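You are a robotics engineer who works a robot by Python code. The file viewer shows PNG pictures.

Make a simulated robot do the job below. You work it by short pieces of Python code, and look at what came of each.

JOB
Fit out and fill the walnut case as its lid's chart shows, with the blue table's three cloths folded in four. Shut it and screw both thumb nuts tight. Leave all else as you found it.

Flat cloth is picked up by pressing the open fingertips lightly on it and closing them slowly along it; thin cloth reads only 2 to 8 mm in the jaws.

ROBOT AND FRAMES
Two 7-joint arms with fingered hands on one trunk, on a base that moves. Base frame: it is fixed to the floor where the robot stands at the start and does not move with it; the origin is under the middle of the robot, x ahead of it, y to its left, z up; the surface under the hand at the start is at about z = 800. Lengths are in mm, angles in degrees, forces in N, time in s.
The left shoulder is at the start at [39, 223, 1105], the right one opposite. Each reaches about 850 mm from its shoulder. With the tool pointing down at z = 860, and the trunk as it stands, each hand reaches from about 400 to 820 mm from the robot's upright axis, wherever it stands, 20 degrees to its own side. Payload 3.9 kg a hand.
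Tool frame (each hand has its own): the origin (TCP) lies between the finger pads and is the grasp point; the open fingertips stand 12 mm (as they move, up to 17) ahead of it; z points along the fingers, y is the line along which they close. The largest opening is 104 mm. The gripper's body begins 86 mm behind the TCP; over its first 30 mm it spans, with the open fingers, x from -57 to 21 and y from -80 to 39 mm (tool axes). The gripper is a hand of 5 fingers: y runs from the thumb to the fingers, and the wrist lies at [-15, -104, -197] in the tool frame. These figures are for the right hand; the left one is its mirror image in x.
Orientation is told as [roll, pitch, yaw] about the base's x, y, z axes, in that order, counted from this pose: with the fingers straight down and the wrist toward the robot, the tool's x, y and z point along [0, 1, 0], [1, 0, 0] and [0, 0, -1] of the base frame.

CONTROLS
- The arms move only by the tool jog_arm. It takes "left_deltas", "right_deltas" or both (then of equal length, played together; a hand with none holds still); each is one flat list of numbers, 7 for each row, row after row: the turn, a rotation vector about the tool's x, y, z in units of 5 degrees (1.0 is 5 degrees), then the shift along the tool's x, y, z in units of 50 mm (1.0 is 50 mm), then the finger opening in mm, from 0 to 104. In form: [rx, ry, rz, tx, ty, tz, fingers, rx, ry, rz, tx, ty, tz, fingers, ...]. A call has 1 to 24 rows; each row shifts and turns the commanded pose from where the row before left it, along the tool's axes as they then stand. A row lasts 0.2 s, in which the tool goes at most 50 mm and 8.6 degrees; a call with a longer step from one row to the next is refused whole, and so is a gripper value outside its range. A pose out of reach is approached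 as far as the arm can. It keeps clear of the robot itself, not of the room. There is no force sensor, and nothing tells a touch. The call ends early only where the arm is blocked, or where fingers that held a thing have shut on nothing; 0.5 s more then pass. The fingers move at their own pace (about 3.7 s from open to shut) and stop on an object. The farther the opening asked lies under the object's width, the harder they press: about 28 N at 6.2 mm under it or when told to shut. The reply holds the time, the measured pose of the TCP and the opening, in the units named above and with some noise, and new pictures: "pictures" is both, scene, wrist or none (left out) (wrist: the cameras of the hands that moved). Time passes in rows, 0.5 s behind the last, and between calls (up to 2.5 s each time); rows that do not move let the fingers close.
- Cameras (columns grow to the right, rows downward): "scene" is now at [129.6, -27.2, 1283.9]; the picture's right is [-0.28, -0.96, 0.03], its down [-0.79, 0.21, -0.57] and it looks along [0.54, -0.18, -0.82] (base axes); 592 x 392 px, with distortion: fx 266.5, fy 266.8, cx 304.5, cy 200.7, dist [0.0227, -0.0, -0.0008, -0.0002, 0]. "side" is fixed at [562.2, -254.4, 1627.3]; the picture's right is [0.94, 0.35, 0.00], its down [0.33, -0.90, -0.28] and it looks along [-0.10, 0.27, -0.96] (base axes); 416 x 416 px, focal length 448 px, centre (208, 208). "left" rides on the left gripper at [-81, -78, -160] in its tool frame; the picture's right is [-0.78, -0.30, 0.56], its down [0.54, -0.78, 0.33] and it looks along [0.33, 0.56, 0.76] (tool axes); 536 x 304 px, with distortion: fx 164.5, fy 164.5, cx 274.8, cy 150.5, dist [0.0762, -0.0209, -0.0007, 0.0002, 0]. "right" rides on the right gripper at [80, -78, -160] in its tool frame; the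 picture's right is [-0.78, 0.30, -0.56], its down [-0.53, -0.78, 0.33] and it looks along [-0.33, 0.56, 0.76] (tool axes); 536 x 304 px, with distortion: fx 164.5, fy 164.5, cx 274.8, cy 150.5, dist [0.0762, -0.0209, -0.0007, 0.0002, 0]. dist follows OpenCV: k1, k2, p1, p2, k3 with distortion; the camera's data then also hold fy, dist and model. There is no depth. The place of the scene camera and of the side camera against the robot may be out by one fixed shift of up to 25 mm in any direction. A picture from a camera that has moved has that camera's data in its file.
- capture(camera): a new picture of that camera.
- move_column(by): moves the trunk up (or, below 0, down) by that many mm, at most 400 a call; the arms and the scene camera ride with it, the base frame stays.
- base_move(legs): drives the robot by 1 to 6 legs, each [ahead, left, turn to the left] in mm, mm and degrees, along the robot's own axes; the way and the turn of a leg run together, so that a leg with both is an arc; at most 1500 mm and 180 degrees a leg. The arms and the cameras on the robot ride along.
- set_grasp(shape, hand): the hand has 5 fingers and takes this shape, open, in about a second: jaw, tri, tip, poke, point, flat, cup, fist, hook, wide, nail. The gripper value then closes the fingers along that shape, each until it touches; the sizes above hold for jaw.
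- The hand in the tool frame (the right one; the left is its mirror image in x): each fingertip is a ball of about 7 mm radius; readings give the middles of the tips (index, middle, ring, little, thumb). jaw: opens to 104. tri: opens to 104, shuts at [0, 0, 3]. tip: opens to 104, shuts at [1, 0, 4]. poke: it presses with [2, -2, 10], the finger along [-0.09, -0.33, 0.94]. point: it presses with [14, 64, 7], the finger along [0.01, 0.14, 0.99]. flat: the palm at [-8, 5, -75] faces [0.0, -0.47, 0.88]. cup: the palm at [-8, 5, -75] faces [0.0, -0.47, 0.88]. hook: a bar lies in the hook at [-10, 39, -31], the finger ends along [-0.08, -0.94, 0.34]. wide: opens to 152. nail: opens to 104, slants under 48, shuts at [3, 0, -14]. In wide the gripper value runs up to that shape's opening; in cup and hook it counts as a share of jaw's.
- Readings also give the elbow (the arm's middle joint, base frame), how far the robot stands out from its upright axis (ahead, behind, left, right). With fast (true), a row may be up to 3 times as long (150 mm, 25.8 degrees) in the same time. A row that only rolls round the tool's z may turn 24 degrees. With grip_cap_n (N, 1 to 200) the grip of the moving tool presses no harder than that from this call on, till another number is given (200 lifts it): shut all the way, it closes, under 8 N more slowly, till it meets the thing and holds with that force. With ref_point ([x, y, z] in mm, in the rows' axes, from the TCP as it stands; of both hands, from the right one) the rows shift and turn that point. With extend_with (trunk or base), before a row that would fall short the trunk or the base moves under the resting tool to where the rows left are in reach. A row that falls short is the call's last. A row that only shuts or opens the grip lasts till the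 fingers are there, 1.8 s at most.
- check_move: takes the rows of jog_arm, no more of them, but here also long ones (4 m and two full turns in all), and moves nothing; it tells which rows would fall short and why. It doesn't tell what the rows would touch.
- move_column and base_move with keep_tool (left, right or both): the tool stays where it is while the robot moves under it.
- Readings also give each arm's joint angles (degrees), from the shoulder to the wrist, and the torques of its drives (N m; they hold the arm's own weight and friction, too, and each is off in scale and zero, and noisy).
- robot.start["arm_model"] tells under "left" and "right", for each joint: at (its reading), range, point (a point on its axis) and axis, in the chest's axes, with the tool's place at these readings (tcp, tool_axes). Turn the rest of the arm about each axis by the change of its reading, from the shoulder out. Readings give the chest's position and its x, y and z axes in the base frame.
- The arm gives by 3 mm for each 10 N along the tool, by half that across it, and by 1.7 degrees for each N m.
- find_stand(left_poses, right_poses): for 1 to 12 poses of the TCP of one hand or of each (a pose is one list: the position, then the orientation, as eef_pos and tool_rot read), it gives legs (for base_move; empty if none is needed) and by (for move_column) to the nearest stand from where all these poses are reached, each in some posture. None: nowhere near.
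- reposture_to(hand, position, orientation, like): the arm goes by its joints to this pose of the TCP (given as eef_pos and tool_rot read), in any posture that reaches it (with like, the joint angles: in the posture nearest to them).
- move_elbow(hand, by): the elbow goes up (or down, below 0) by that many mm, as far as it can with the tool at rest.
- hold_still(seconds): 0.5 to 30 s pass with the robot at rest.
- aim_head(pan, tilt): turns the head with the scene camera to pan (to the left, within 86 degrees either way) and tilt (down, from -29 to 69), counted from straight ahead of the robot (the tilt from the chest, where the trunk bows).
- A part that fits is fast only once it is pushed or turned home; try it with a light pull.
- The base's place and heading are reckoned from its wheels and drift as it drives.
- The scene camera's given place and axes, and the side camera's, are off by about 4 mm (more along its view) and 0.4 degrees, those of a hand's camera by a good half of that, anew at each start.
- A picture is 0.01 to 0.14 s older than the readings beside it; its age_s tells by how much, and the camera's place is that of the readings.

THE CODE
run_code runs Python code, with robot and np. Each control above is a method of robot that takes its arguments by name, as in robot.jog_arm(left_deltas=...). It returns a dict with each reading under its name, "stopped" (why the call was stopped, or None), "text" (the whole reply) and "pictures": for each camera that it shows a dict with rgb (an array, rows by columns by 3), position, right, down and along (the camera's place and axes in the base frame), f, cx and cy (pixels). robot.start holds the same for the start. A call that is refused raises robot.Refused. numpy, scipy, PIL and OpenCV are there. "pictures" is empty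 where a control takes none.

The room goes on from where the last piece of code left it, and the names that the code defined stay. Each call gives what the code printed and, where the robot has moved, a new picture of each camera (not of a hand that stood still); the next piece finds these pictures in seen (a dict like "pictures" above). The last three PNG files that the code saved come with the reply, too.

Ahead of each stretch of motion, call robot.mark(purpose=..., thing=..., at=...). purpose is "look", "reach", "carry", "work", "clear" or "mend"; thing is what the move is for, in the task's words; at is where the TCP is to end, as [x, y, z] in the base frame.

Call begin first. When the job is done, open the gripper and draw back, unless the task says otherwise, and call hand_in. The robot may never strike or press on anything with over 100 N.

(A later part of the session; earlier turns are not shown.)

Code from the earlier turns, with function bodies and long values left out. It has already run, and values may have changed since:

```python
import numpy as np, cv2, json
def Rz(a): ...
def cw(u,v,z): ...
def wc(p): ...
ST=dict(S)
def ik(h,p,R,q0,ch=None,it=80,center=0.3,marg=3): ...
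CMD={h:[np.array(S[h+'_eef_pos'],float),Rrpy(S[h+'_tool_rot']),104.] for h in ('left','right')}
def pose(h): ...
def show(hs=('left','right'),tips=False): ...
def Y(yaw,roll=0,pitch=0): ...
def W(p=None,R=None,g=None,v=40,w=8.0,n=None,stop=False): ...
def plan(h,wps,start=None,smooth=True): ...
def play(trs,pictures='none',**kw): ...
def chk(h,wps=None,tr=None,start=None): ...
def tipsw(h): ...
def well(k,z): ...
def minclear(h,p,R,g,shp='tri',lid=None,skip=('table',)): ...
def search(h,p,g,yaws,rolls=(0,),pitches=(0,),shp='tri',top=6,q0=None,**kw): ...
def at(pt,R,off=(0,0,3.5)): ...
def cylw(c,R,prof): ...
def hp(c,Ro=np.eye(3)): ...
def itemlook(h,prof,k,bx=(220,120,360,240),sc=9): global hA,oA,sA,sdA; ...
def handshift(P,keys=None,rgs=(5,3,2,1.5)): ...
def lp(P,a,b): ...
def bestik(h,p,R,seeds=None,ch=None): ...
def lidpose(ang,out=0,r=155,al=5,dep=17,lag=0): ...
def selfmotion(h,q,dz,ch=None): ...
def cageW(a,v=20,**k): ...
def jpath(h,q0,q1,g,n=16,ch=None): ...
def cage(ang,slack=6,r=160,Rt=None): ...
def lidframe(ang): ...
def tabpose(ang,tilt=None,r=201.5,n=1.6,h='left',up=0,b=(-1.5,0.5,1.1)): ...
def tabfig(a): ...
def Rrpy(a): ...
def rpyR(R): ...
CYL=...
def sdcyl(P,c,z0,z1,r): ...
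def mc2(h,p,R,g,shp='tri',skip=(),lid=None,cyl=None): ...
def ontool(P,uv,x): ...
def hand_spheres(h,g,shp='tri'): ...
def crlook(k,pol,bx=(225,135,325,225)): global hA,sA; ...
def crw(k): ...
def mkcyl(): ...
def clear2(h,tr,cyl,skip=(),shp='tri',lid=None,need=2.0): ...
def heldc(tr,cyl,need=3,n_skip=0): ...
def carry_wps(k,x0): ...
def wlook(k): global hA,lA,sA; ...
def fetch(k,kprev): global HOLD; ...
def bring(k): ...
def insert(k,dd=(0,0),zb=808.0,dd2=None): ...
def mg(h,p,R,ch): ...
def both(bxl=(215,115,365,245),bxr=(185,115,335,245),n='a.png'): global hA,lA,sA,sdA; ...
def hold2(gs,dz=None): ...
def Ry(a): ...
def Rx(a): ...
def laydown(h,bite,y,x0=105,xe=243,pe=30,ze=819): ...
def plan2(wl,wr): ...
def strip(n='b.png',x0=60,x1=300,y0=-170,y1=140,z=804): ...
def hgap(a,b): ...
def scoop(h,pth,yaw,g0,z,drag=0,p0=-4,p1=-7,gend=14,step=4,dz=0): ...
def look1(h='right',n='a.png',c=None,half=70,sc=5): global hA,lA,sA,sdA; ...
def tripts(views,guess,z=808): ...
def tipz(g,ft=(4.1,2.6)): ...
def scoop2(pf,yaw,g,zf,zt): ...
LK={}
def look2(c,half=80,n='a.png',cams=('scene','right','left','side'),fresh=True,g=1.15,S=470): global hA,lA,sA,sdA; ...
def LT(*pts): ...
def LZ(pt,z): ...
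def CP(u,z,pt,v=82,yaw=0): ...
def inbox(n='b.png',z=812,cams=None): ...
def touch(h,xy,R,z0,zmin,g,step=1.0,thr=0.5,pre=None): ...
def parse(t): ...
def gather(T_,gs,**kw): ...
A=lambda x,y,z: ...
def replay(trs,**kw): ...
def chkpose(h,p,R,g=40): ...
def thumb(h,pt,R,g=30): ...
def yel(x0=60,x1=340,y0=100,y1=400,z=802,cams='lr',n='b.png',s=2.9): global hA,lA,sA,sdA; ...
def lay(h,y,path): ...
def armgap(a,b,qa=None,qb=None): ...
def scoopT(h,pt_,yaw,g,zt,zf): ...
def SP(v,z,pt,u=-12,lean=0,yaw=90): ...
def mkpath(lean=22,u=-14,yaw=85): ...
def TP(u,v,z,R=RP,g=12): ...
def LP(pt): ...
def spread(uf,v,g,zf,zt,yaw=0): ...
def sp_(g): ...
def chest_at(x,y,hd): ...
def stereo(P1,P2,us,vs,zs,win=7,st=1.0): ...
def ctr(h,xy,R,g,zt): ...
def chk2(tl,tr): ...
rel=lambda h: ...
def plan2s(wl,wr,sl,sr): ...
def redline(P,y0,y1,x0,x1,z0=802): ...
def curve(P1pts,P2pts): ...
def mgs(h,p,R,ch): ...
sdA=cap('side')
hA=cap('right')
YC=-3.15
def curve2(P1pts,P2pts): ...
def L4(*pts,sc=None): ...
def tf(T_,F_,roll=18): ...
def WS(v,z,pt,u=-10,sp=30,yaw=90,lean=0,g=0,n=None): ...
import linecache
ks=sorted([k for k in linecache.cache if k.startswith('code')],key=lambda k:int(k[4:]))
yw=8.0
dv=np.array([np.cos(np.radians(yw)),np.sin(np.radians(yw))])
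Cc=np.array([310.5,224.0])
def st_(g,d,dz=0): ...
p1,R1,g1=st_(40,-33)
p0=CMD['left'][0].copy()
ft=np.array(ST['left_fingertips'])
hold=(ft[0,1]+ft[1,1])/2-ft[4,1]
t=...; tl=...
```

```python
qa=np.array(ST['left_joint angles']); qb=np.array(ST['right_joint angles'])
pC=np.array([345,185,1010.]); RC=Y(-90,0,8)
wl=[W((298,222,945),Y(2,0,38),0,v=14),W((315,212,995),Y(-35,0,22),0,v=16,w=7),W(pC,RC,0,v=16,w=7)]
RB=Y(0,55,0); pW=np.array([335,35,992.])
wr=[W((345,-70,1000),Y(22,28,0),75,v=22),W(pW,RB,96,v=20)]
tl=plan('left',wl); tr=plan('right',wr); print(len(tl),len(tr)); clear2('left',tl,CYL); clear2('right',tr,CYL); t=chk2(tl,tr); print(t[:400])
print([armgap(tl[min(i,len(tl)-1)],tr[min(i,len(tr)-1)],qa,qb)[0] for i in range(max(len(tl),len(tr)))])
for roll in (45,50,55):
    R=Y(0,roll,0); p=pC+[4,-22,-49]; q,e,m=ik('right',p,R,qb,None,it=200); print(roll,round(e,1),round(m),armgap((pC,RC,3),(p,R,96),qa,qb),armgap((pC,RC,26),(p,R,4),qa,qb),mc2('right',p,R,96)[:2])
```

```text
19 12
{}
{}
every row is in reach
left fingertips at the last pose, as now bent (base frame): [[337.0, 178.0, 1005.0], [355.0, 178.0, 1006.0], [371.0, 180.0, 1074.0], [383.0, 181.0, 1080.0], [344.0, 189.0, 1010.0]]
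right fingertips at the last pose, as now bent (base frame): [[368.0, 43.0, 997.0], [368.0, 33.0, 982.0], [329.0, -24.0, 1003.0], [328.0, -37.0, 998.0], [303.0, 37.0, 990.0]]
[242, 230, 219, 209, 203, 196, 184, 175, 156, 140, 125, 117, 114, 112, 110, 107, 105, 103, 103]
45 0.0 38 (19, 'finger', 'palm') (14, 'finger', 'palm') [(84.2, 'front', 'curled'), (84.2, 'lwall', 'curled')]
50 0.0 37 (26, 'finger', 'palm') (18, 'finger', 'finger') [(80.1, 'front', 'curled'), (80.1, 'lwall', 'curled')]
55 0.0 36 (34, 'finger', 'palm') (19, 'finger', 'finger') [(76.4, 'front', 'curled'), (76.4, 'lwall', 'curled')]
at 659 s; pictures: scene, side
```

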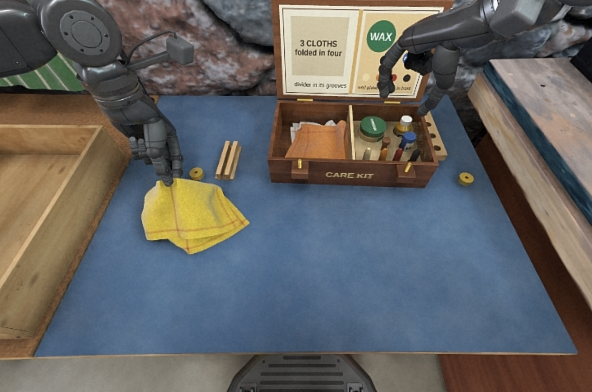

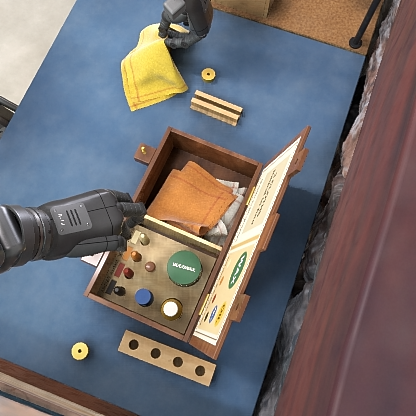

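```python
robot.mark(purpose='work',thing='yellow cloth: hang it from its centre for the second fold',at=[float(x) for x in pC])
r=replay({'left':tl,'right':tr}); show(); print(ST['left_fingertips'])
look2((345,180,930),half=115)
```

```text
left t 662.7 [345.9, 185.8, 1008.7] [0.0, 7.9, -89.8] gap 8.7 | cmd [ 345.  185. 1010.] [  0.   8. -90.] 0.0 | q [104.9, 49.1, -82.8, 92.4, 117.0, -82.7, -43.8] elbow [137.0, 454.0, 1145.0]
right t 662.7 [335.5, 35.1, 992.2] [54.8, 0.0, 0.1] gap 95.3 | cmd [335.  35. 992.] [55.  0.  0.] 96.0 | q [88.1, 41.9, -83.6, 123.4, 42.2, -45.1, 117.8] elbow [162.0, -430.0, 1074.0]
[[-7.8, 7.6, 3.2], [10.0, 8.5, 2.2], [24.8, -4.1, -65.0], [36.6, -5.6, -70.8], [-0.9, -3.6, -0.1]]
at 663 s; pictures: scene, right, left, side, a.png
```

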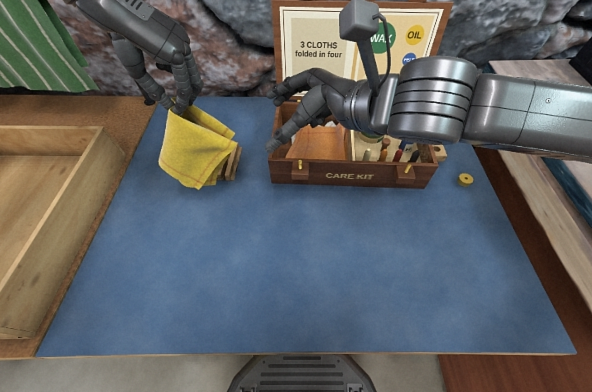

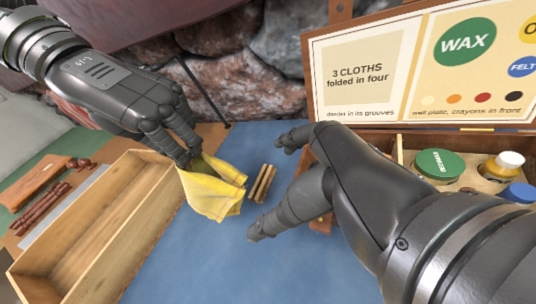

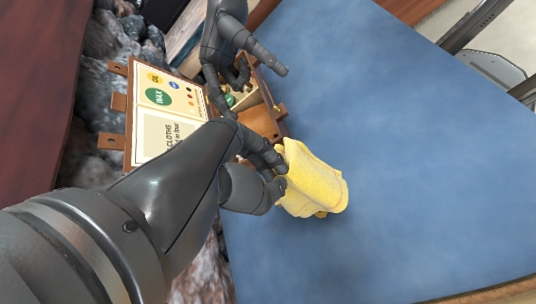

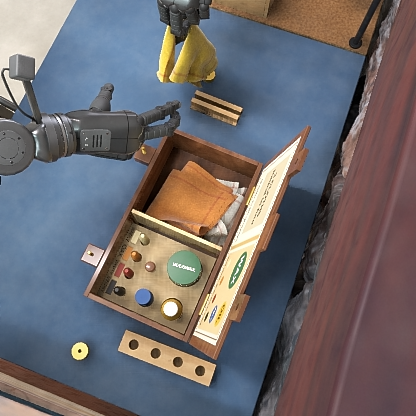

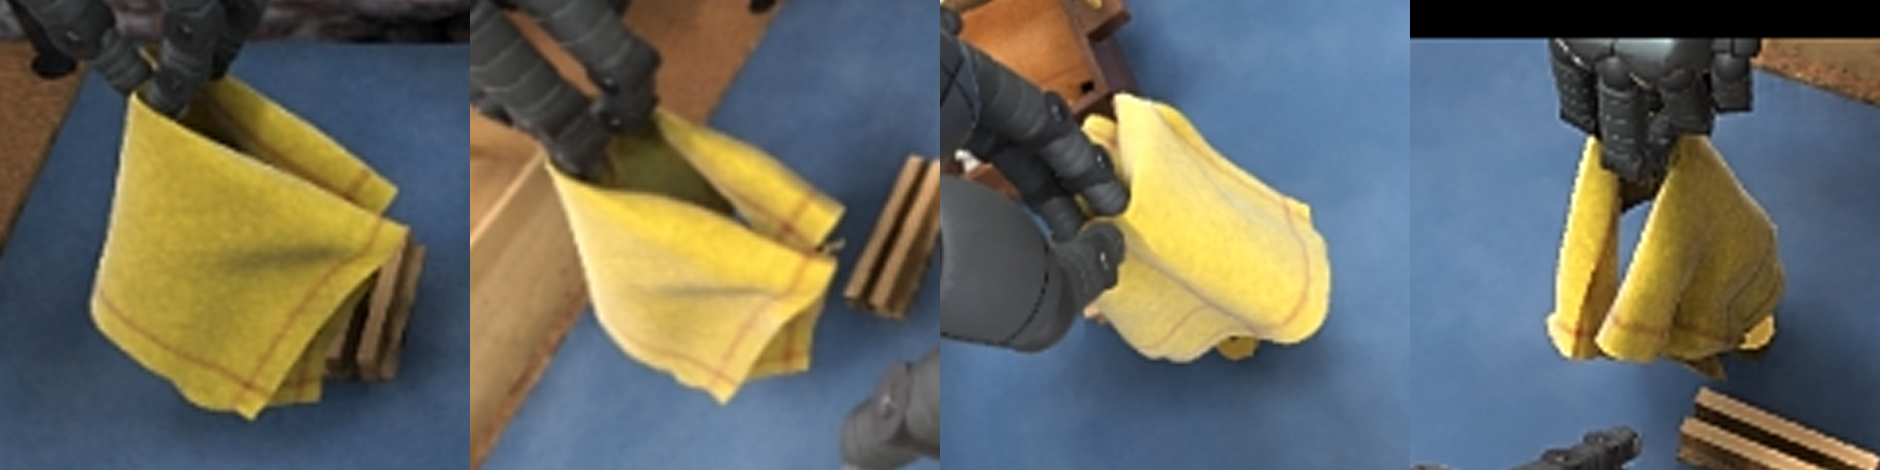

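```python
look2((350,170,925),half=90,n='a.png',cams=('scene','right','side'),S=640,fresh=False,g=1.0)
LK1=dict(LK)
look2((350,185,915),half=90,n='b.png',cams=('left',),S=800,fresh=False,g=2.0)
LK2=dict(LK); LK.clear(); LK.update(LK1)
```

```text
at 663 s; pictures: a.png, b.png
```

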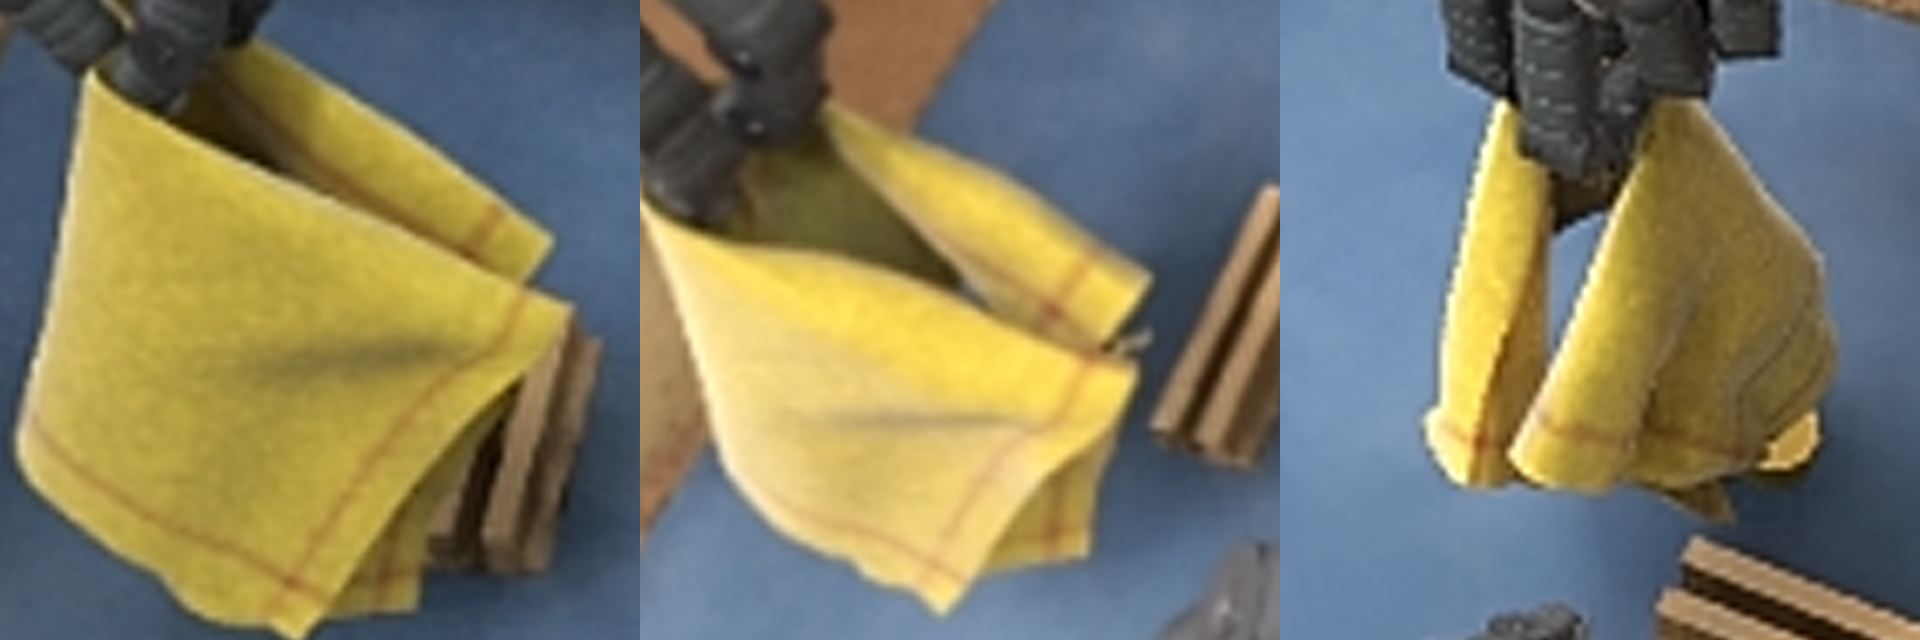

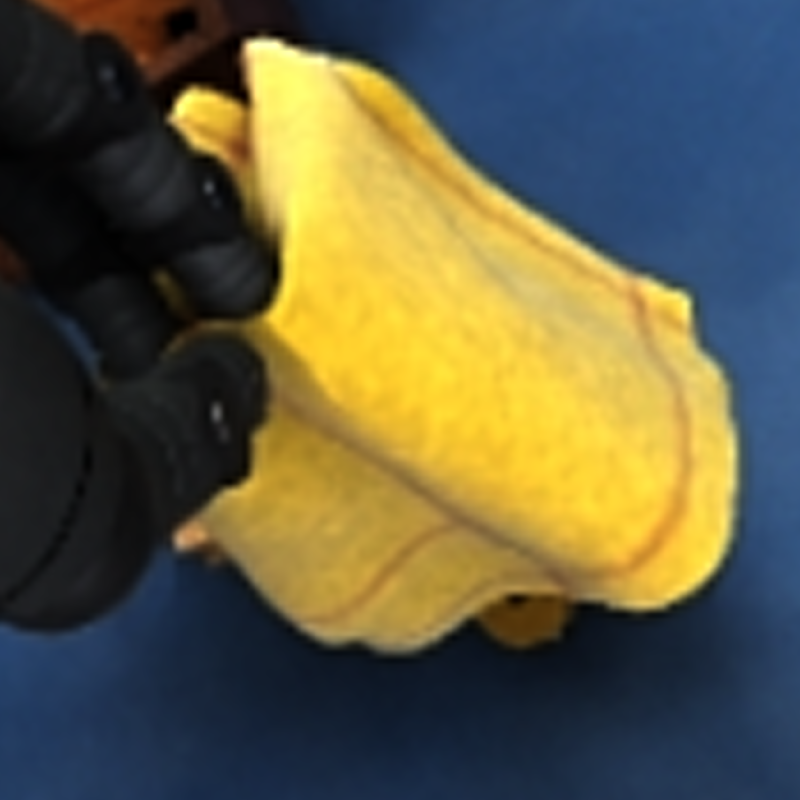

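```python
def curve(P1pts,P2pts):
    c2=np.array(P2pts,float); c2=np.vstack([np.linspace(a,b,15) for a,b in zip(c2[:-1],c2[1:])])
    for q in P1pts:
        best=min((LT(q,tuple(c)) for c in c2),key=lambda o:o[1]); print('  ',q,best[0].round(1),round(best[1],2))
f=lambda *a:(lambda o:(o[0].round(1),round(float(o[1]),1)))(LT(*a))
print('near tube end',f((573,307),(1138,368),(1470,486)))
print('near tube line',f((527,288),(1097,357),(1480,440)))
print('far tube end',f((553,240),(1152,275),(1545,482)))
print('far tube line',f((497,207),(1090,257),(1570,435)))
print('near start',f((90,70),(648,207),(1500,103)))
print('far start',f((250,45),(830,105),(1680,103)))
print('corner A',f((302,638),(945,612)),'B',f((418,610),(1088,553)),f((418,610),(1088,553),(1730,520)))
print('near tube'); curve([(760,245),(860,260),(960,295),(1040,338)],[(1500,103),(1505,180),(1505,260),(1495,350),(1480,440),(1470,486)])
print('far tube'); curve([(900,135),(980,170),(1050,225)],[(1680,103),(1650,200),(1615,300),(1580,400),(1545,482)])
print('near tube sc'); curve([(200,135),(320,195),(440,250)],[(1500,103),(1505,180),(1505,260),(1495,350),(1480,440),(1470,486)])
print('far tube sc'); curve([(320,85),(400,130),(460,180)],[(1680,103),(1650,200),(1615,300),(1580,400),(1545,482)])
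```

```text
near tube end (array([340.5, 103. , 938.3]), 0.7)
near tube line (array([340. , 112.3, 943.9]), 1.2)
far tube end (array([360.4, 108.4, 942.4]), 1.3)
far tube line (array([361.9, 121. , 949.2]), 1.0)
near start (array([ 329.5,  177.9, 1009.7]), 7.3)
far start (array([369.4, 175.9, 993.8]), 7.5)
corner A (array([292.7, 180.6, 866.5]), 0.4) B (array([320.9, 162.2, 841.4]), 0.5) (array([358.9, 200.7, 778.2]), 9.7)
near tube
   (760, 245) [331.1 163.8 993.2] 0.18
   (860, 260) [336.3 149.4 981.4] 0.22
   (960, 295) [338.9 134.5 965.4] 0.07
   (1040, 338) [338.8 122.8 948.7] 0.05
far tube
   (900, 135) [367.8 158.3 983.2] 0.19
   (980, 170) [366.4 140.  973.3] 0.11
   (1050, 225) [363.2 128.6 956.9] 0.08
near tube sc
   (200, 135) [329.5 167.8 998.4] 0.08
   (320, 195) [335.4 150.5 977.5] 0.14
   (440, 250) [339.  129.5 958.3] 0.2
far tube sc
   (320, 85) [367.6 155.3 982.1] 0.06
   (400, 130) [365.9 139.6 970.7] 0.16
   (460, 180) [363.5 128.4 957.9] 0.15
at 663 s; pictures: none, as the robot has not moved
```

```python
RB=Y(0,50,0); zB=RB[:,2]; pB=np.array([351.,143.5,974.5])+19*zB; print(pB)
tr=plan('right',[W(pB-48*zB,RB,92,v=25),W(pB-15*zB,RB,90,v=14),W(pB,RB,90,v=8)]); clear2('right',tr,CYL)
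qa=np.array(ST['left_joint angles']); qb=np.array(ST['right_joint angles'])
g_=[armgap(CMD['left'],t,qa,qb)[0] for t in tr]+[armgap(CMD['left'],(pB,RB,g),qa,qb)[0] for g in (50,20,4)]; print(g_); assert min(g_)>8 and 'every row' in chk('right',tr=tr)
robot.mark(purpose='reach',thing='yellow cloth: both halves of the crease at mid-length',at=[float(x) for x in pB.round()])
r=play({'right':tr}); print(tipsw('right')[[0,1,4]].round(1))
robot.mark(purpose='work',thing='yellow cloth: pinch its two halves together',at=[float(x) for x in pB.round()])
r=replay({'right':[(pB,RB,float(g)) for g in np.linspace(85,40,10)]},grip_cap_n=9); print(ST['right_finger_gap'],ST['left_fingertips'])
look2((350,155,960),half=75)
```

```text
[351.  158.1 962.3]
{}
[97, 82, 64, 48, 41, 39, 38, 35, 32, 31, 31, 28, 25]
[[403.4 166.7 965.4]
 [404.4 155.2 951.9]
 [299.  160.2 960.6]]
31.5 [[-7.8, 7.6, 3.2], [10.0, 8.5, 2.2], [24.8, -4.1, -65.0], [36.6, -5.6, -70.8], [-0.9, -3.6, -0.1]]
at 671 s; pictures: scene, right, side, a.png
```

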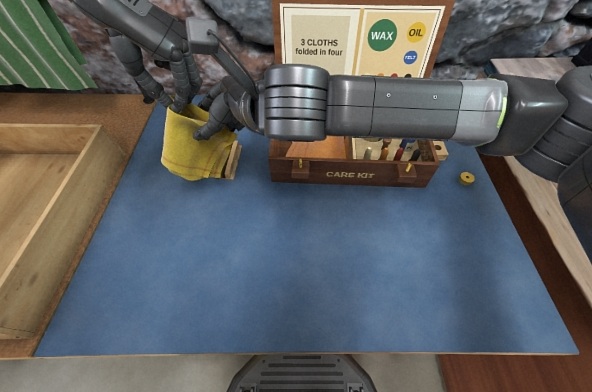

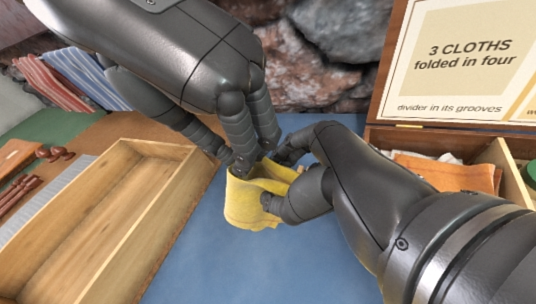

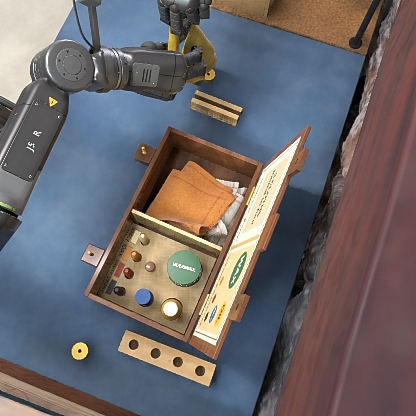

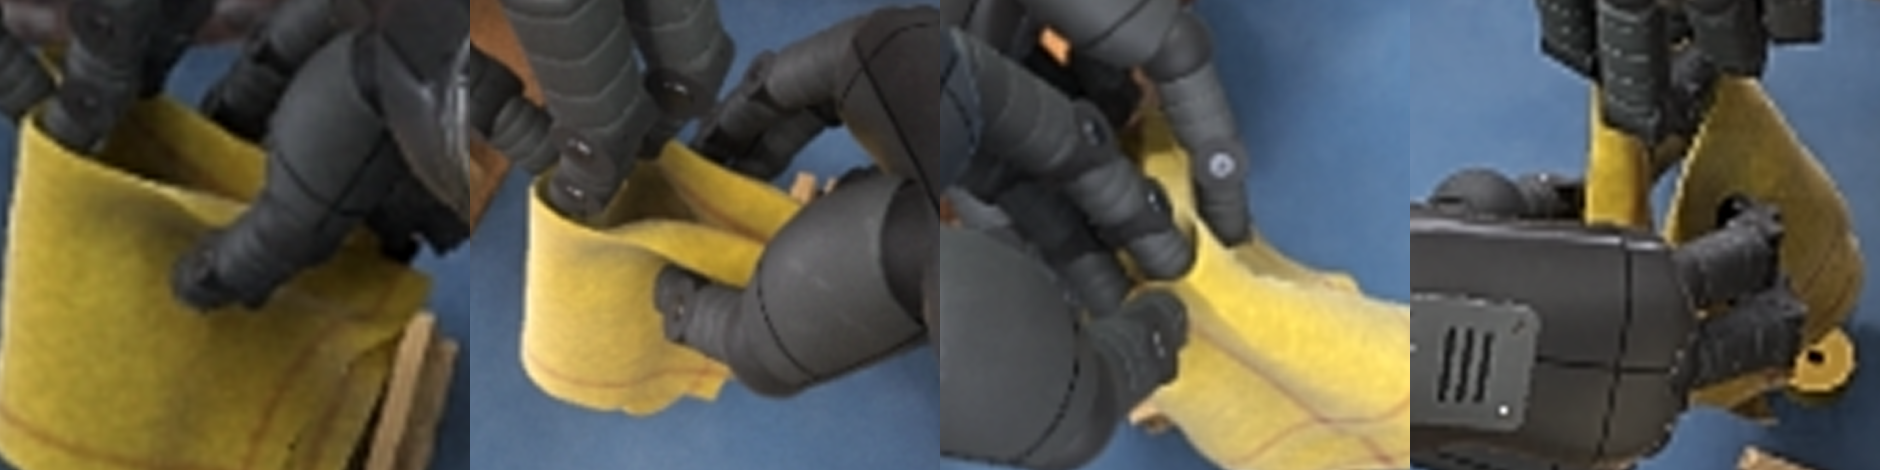

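```python
r=replay({'right':[(pB,RB,float(g)) for g in (29,24,19,14,9,4,0,0)]},grip_cap_n=9); print(ST['right_finger_gap'],ST['right_fingertips'],ST['left_fingertips'])
look2((350,155,950),half=90)
```

```text
11.4 [[8.2, 10.3, 3.2], [-8.6, 10.2, 2.4], [-25.3, -3.2, -65.1], [-36.8, -5.8, -71.0], [0.5, -5.9, 0.7]] [[-7.8, 7.6, 3.2], [10.0, 8.5, 2.2], [24.8, -4.1, -65.0], [36.6, -5.6, -70.8], [-0.9, -3.6, -0.1]]
at 674 s; pictures: scene, right, side, a.png
```

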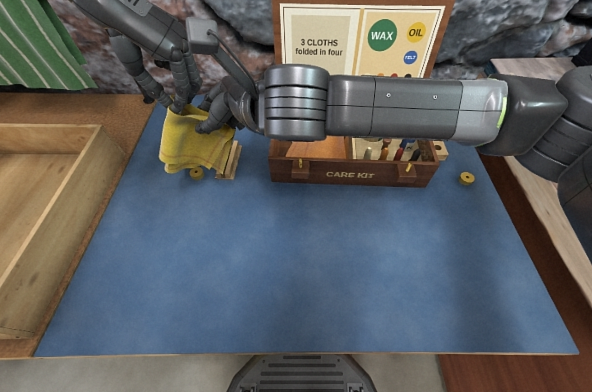

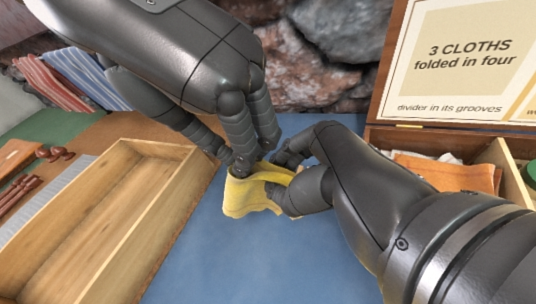

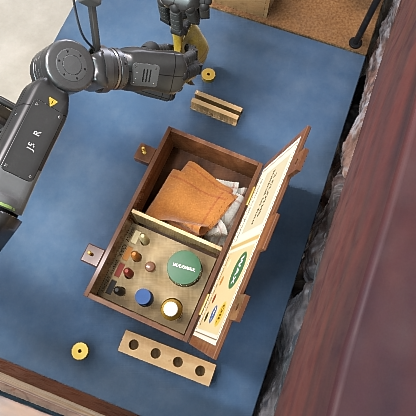

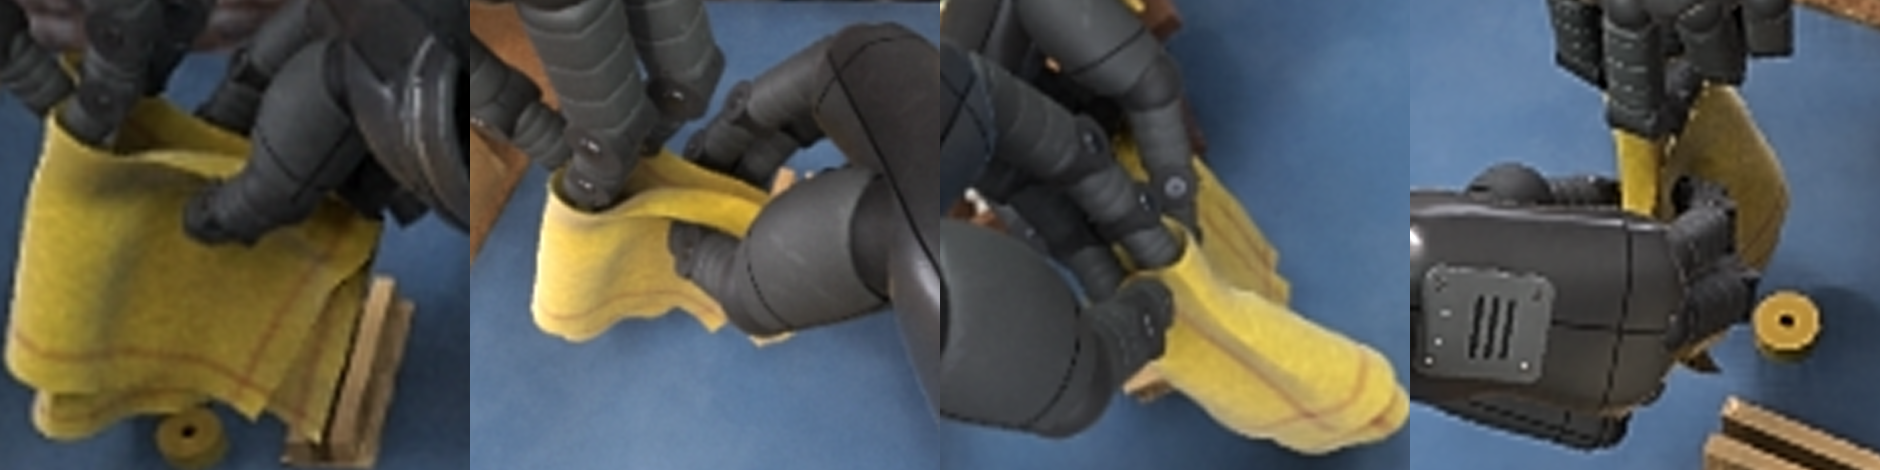

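```python
pa=CMD['left'][0].copy(); Ra=CMD['left'][1]; za=Ra[:,2]; ya=Ra[:,1]
t1=[(pa-ya*d-za*e,Ra,float(g)) for d,e,g in ((0,0,6),(1,0,12),(3,1,17),(5,5,21),(6,14,24))]
t2=plan('left',[W(pa-8*ya-42*za,Ra,26,v=18),W((325,305,1050),Y(-60,0,0),34,v=35),W((300,310,1020),Y(-25,0,0),45,v=35)],start=t1[-1]); tl=t1+t2
tr=[tuple(CMD['right'])]*8+plan('right',[W((365,135,985),Y(5,5,0),0,v=20,w=7),W((415,130,985),Y(50,0,-12),0,v=20,w=7.5),WS(232,968,-22,u=-6,sp=20)])
qa=np.array(ST['left_joint angles']); qb=np.array(ST['right_joint angles'])
n=max(len(tl),len(tr)); g_=[armgap(tl[min(i,len(tl)-1)],tr[min(i,len(tr)-1)],qa,qb)[0] for i in range(n)]; print(len(tl),len(tr),g_)
clear2('left',tl,CYL); clear2('right',tr,CYL); a_=chk2(tl,tr); print(a_[:100]); assert min(g_)>12 and 'every row' in a_
robot.mark(purpose='clear',thing='yellow cloth: left hand lets go',at=[300,310,1020])
r=replay({'left':tl[:8]})
robot.mark(purpose='carry',thing='yellow cloth folded in four',at=[float(x) for x in SP(52,866,-18,-6)[0]])
r=replay({'left':tl[8:],'right':tr[8:]}); print(ST['left_fingertips'],ST['right_fingertips'])
look2(cw(-6,225,910),half=100,n='a.png')
```

```text
17 27 [23, 22, 23, 26, 32, 36, 45, 61, 77, 96, 112, 113, 102, 91, 82, 73, 79, 91, 106, 124, 134, 138, 144, 150, 156, 162, 164]
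{}
{}
every row is in reach
left fingertips at the last pose, as now bent (base frame): [[304.0, 300.0, 10
[[-8.5, 29.3, 4.2], [8.3, 29.7, 3.7], [25.6, -7.1, -55.4], [37.5, -8.0, -61.8], [-0.5, -31.2, 3.2]] [[8.2, 10.3, 3.2], [-8.6, 10.2, 2.4], [-25.3, -3.2, -65.1], [-36.8, -5.8, -71.0], [0.5, -5.9, 0.7]]
at 681 s; pictures: scene, right, left, side, a.png
```

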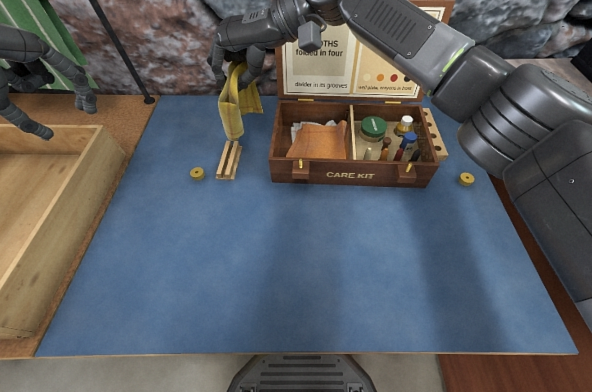

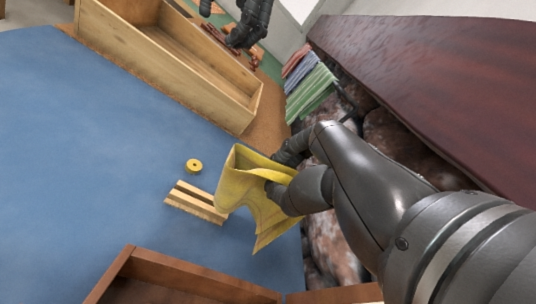

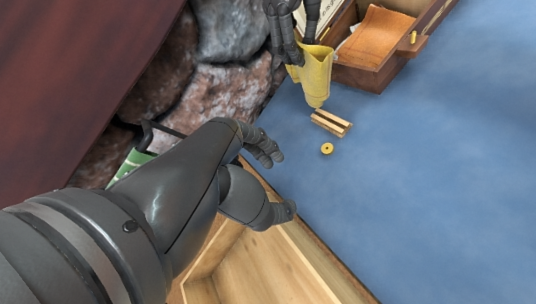

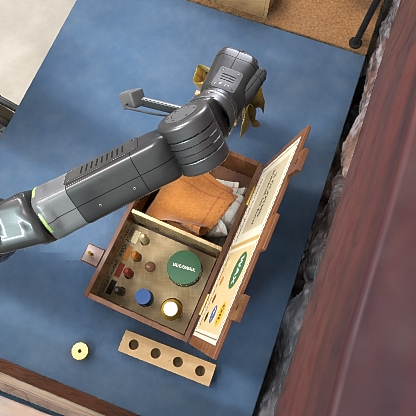

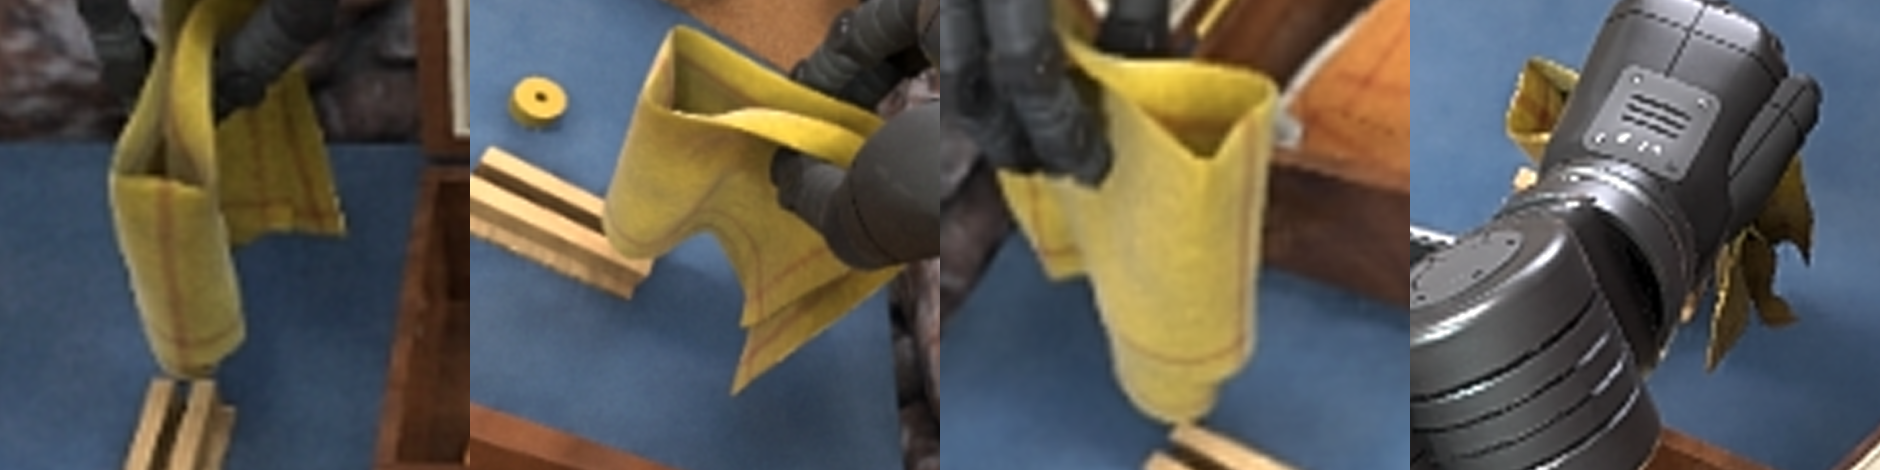

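```python
p,e=LT((343,235),(737,395),(1712,370)); print(wc(p).round(1),e)
trR=plan('right',[WS(222,948,-24,u=-4,sp=14),WS(198,935,-26,u=-4,sp=14),WS(160,918,-30,u=-4,sp=14),WS(118,904,-33,u=-4,sp=14),WS(88,897,-34,u=-4,sp=13)]); clear2('right',trR,CYL)
assert wc(p)[1]>175
r=replay({'right':trR}); show('right',tips=True)
look2(cw(0,110,850),half=95,n='a.png')
```

```text
[ 39.3 192.3 877.3] 1.427265794567603
{}
right t 684.7 [445.8, -22.5, 897.1] [0.2, -34.0, 86.6] gap 11.3 | cmd [445.6 -22.1 897. ] [  0.  -34.   86.8] 0.0 | q [69.4, 27.0, -58.9, 65.9, 125.5, -60.6, -71.3] elbow [180.0, -360.0, 982.0]
   tips [[8.2, 10.3, 3.2], [-8.6, 10.2, 2.4], [-25.3, -3.2, -65.1], [-36.8, -5.8, -71.0], [0.5, -5.9, 0.7]] torques [15.92, 1.65, 8.09, 3.37, 1.13, 0.29, -0.08]
at 685 s; pictures: scene, right, side, a.png
```

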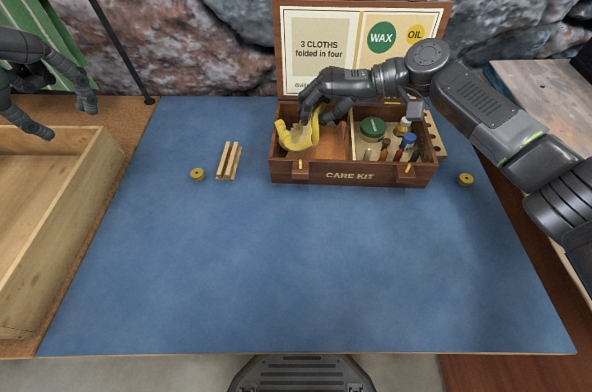

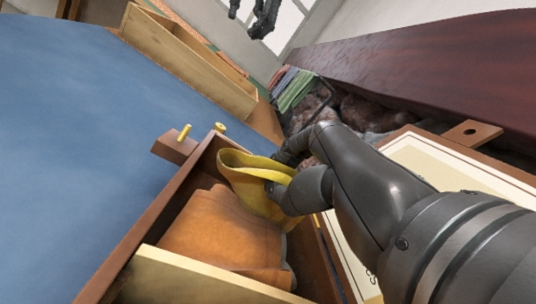

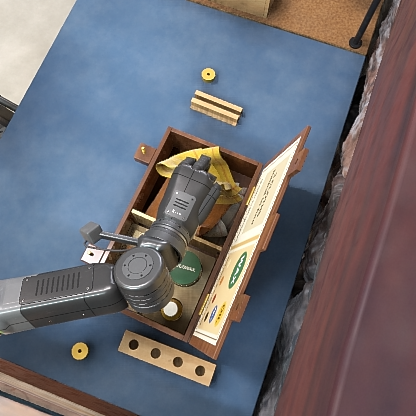

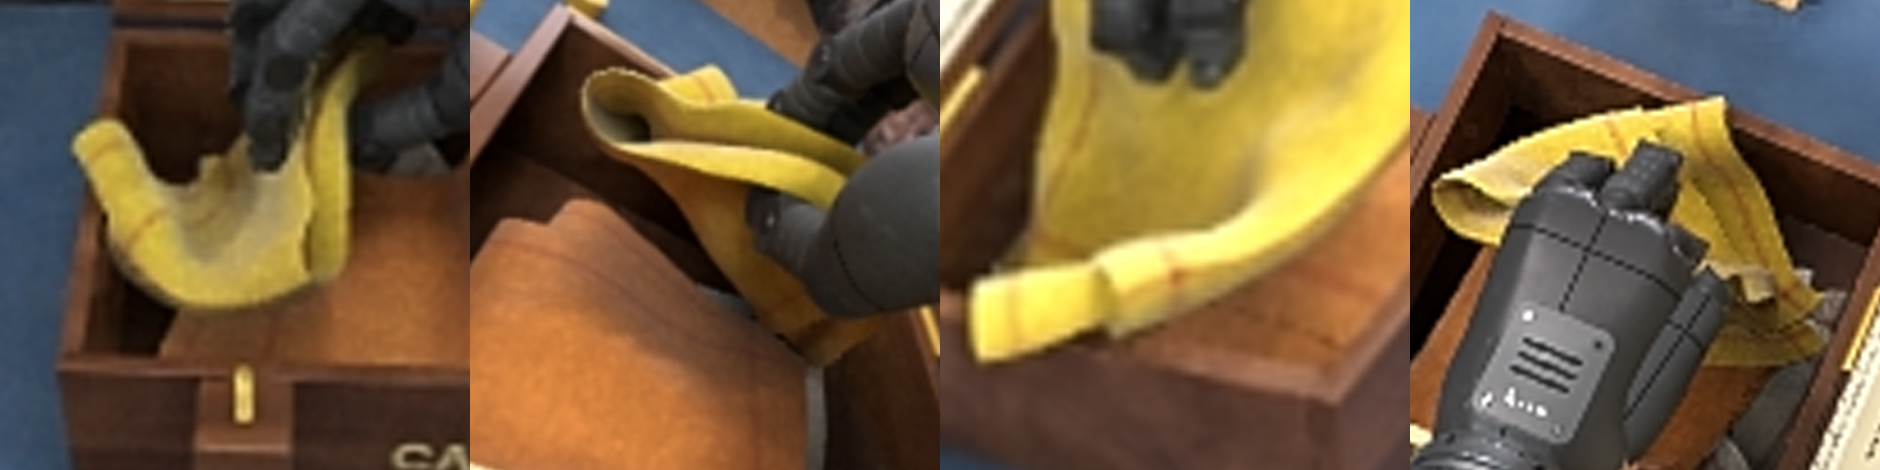

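```python
trR=plan('right',[WS(66,893,-34,u=-6,sp=8)]); clear2('right',trR,CYL); trR+=[trR[-1]]
r=replay({'right':trR}); show('right',tips=True)
look2(cw(0,100,850),half=95,n='a.png')
```

```text
{}
right t 686.8 [442.8, -44.1, 893.5] [0.2, -34.0, 86.7] gap 11.3 | cmd [442.4 -44.  893. ] [ -0.  -34.   86.9] 0.0 | q [69.4, 30.0, -59.5, 67.1, 127.7, -61.5, -72.7] elbow [174.0, -375.0, 982.0]
   tips [[8.2, 10.3, 3.2], [-8.6, 10.2, 2.4], [-25.3, -3.2, -65.1], [-36.8, -5.8, -71.0], [0.5, -5.9, 0.7]] torques [15.91, 2.26, 8.02, 3.66, 1.08, 0.33, -0.03]
at 687 s; pictures: scene, right, side, a.png
```

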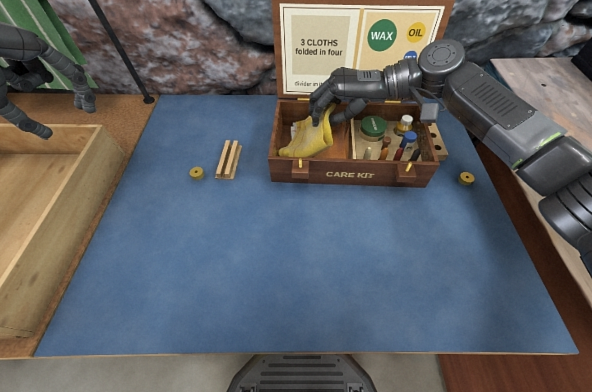

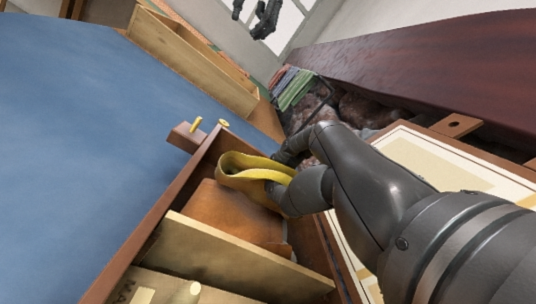

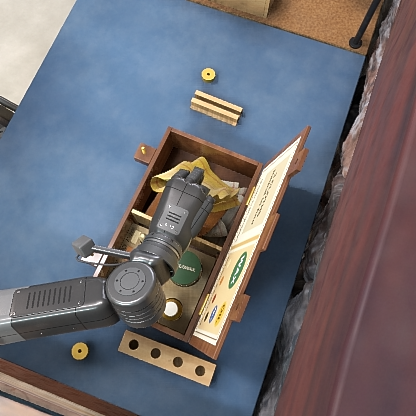

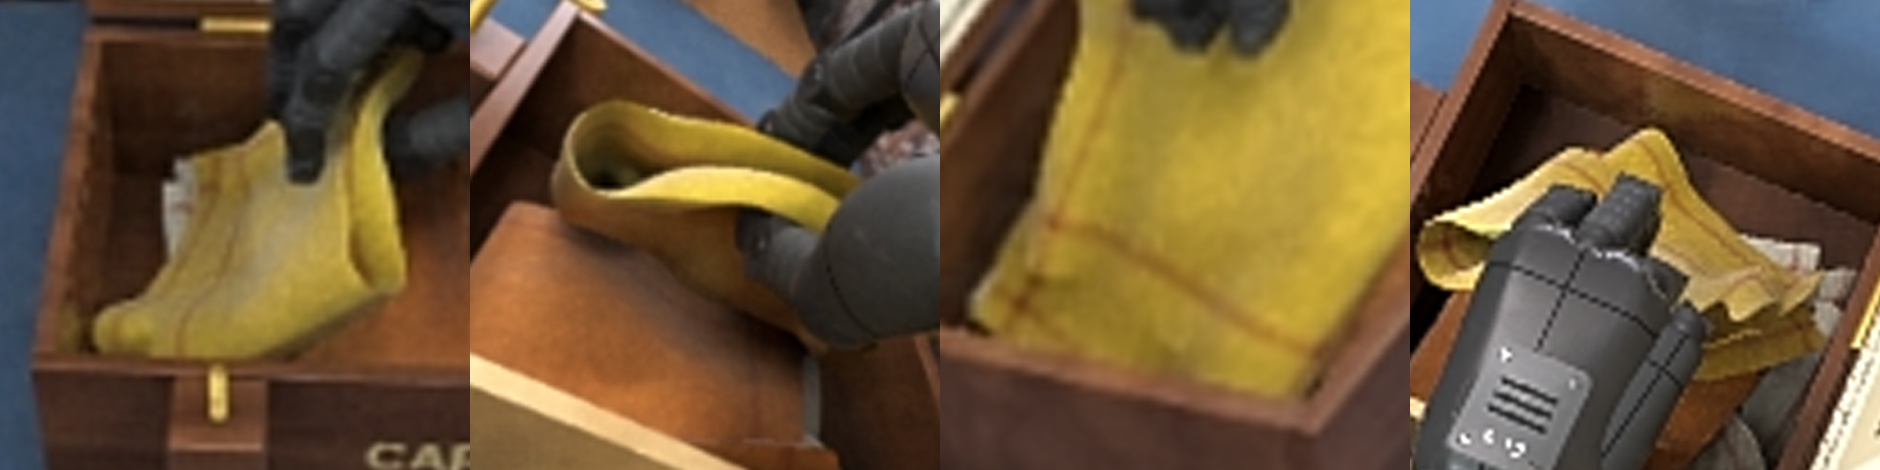

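```python
trR=plan('right',[WS(52,885,-32,u=-7,sp=9),WS(44,874,-26,u=-8,sp=8),WS(44,862,-18,u=-8,sp=7)]); clear2('right',trR,CYL,need=4)
r=replay({'right':trR}); show('right',tips=True)
look2(cw(0,85,840),half=100,n='a.png',cams=('scene','left','side'),S=640,g=0.95)
```

```text
{'div': (10.6, 'thumb', 6.5)}
right t 688.6 [439.4, -66.1, 862.5] [0.0, -17.8, 86.7] gap 11.3 | cmd [439.2 -65.8 862. ] [  0.  -18.   86.8] 0.0 | q [74.9, 30.9, -67.3, 69.0, 116.3, -63.2, -63.5] elbow [181.0, -379.0, 1006.0]
   tips [[8.2, 10.3, 3.2], [-8.6, 10.2, 2.4], [-25.3, -3.2, -65.1], [-36.8, -5.8, -71.0], [0.5, -5.9, 0.7]] torques [16.2, 1.57, 7.95, 2.98, 0.87, 0.52, 0.0]
at 689 s; pictures: scene, right, side, a.png
```

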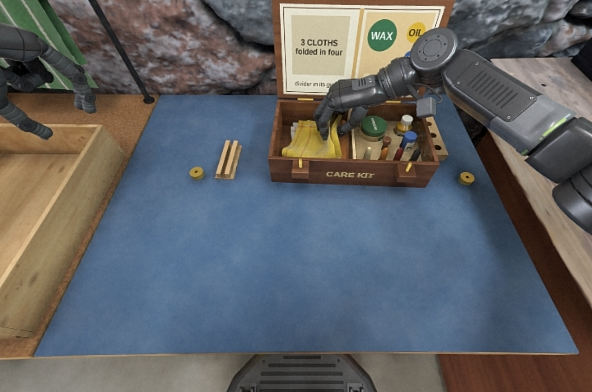

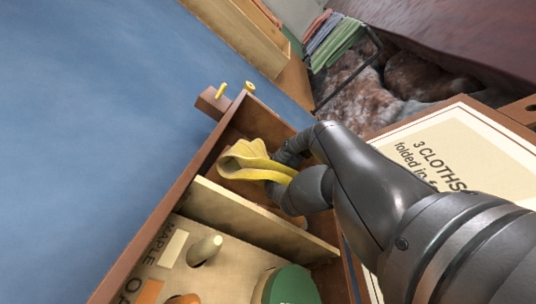

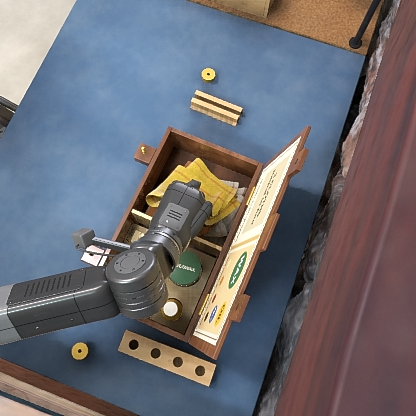

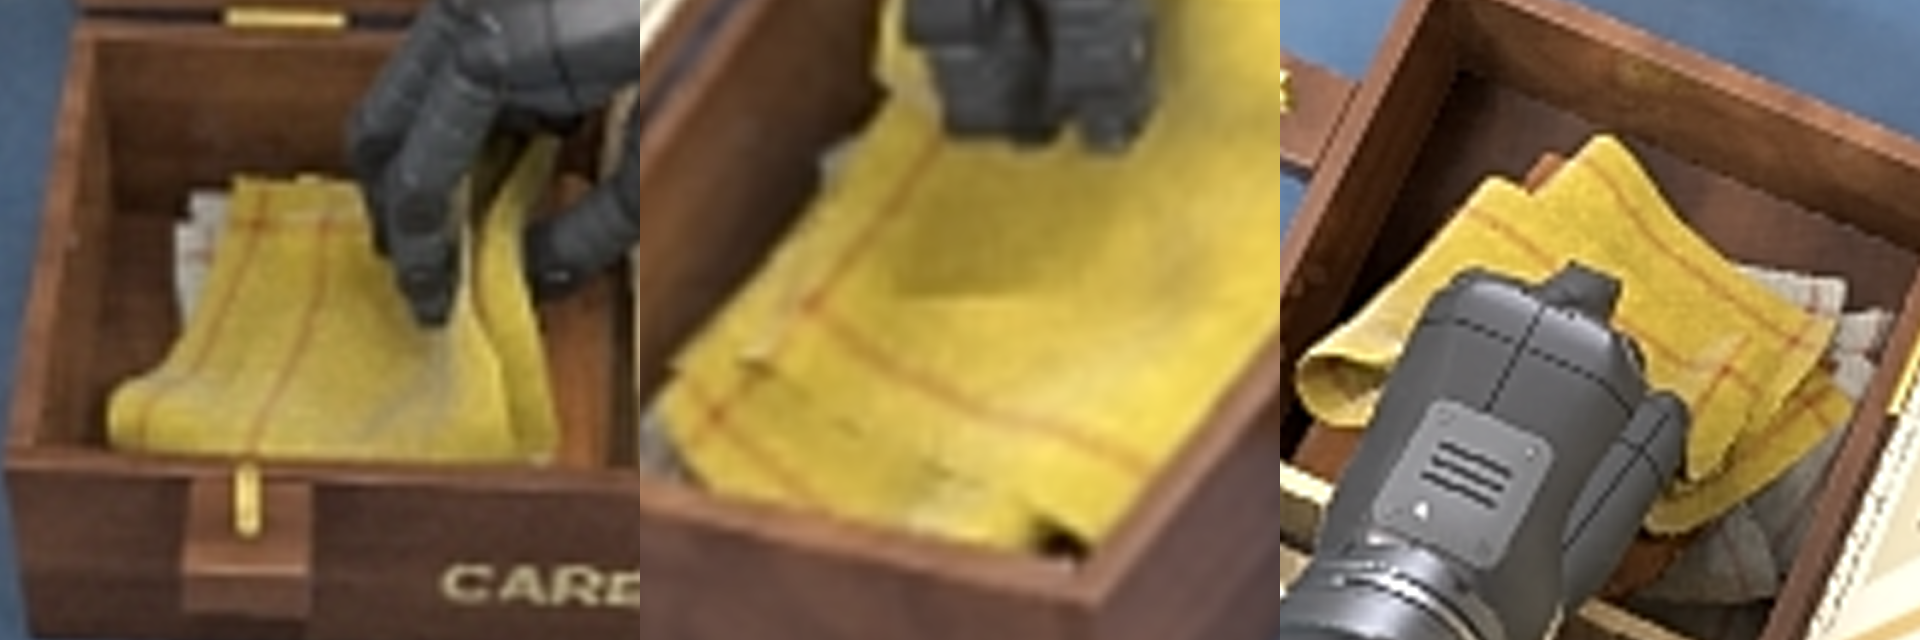

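```python
p,R,g=CMD['right']
tr=[(p+R[:,1]*s,R,float(g_)) for g_,s in zip((6,12,17,22,26),(1,3,5,7,9))]
p1=tr[-1][0]
tr+=plan('right',[W(p1-R[:,2]*28,R,26,v=9),W(p1-R[:,2]*40+np.array([0,0,35]),R,30,v=18),W(cw(-30,0,975),Rz(YC)@Y(70,0,-10),40,v=30),W((340,-230,990),Y(45,0,-3),46,v=35)],start=tr[-1])
clear2('right',tr,CYL,need=3); t=chk('right',tr=tr); print(t[:40])
if t.startswith('every'):
    robot.mark(purpose='clear',thing='yellow cloth',at=[float(x) for x in tr[-1][0]])
    r=replay({'right':tr}); show('right')
    look2(cw(10,75,835),half=100,n='a.png',g=0.95)
    inbox('c.png',z=830,cams=(sdA,hA))
```

```text
{'div': (9.8, 'thumb', 0.5)}
every row is in reach
right fingertips a
right t 693.5 [340.3, -230.0, 991.0] [0.1, -2.9, 44.9] gap 45.1 | cmd [ 340. -230.  990.] [ 0. -3. 45.] 46.0 | q [94.2, 66.8, -73.0, 112.8, 94.6, -64.6, 1.5] elbow [53.0, -519.0, 1106.0]
at 694 s; pictures: scene, right, side, a.png, c.png
```

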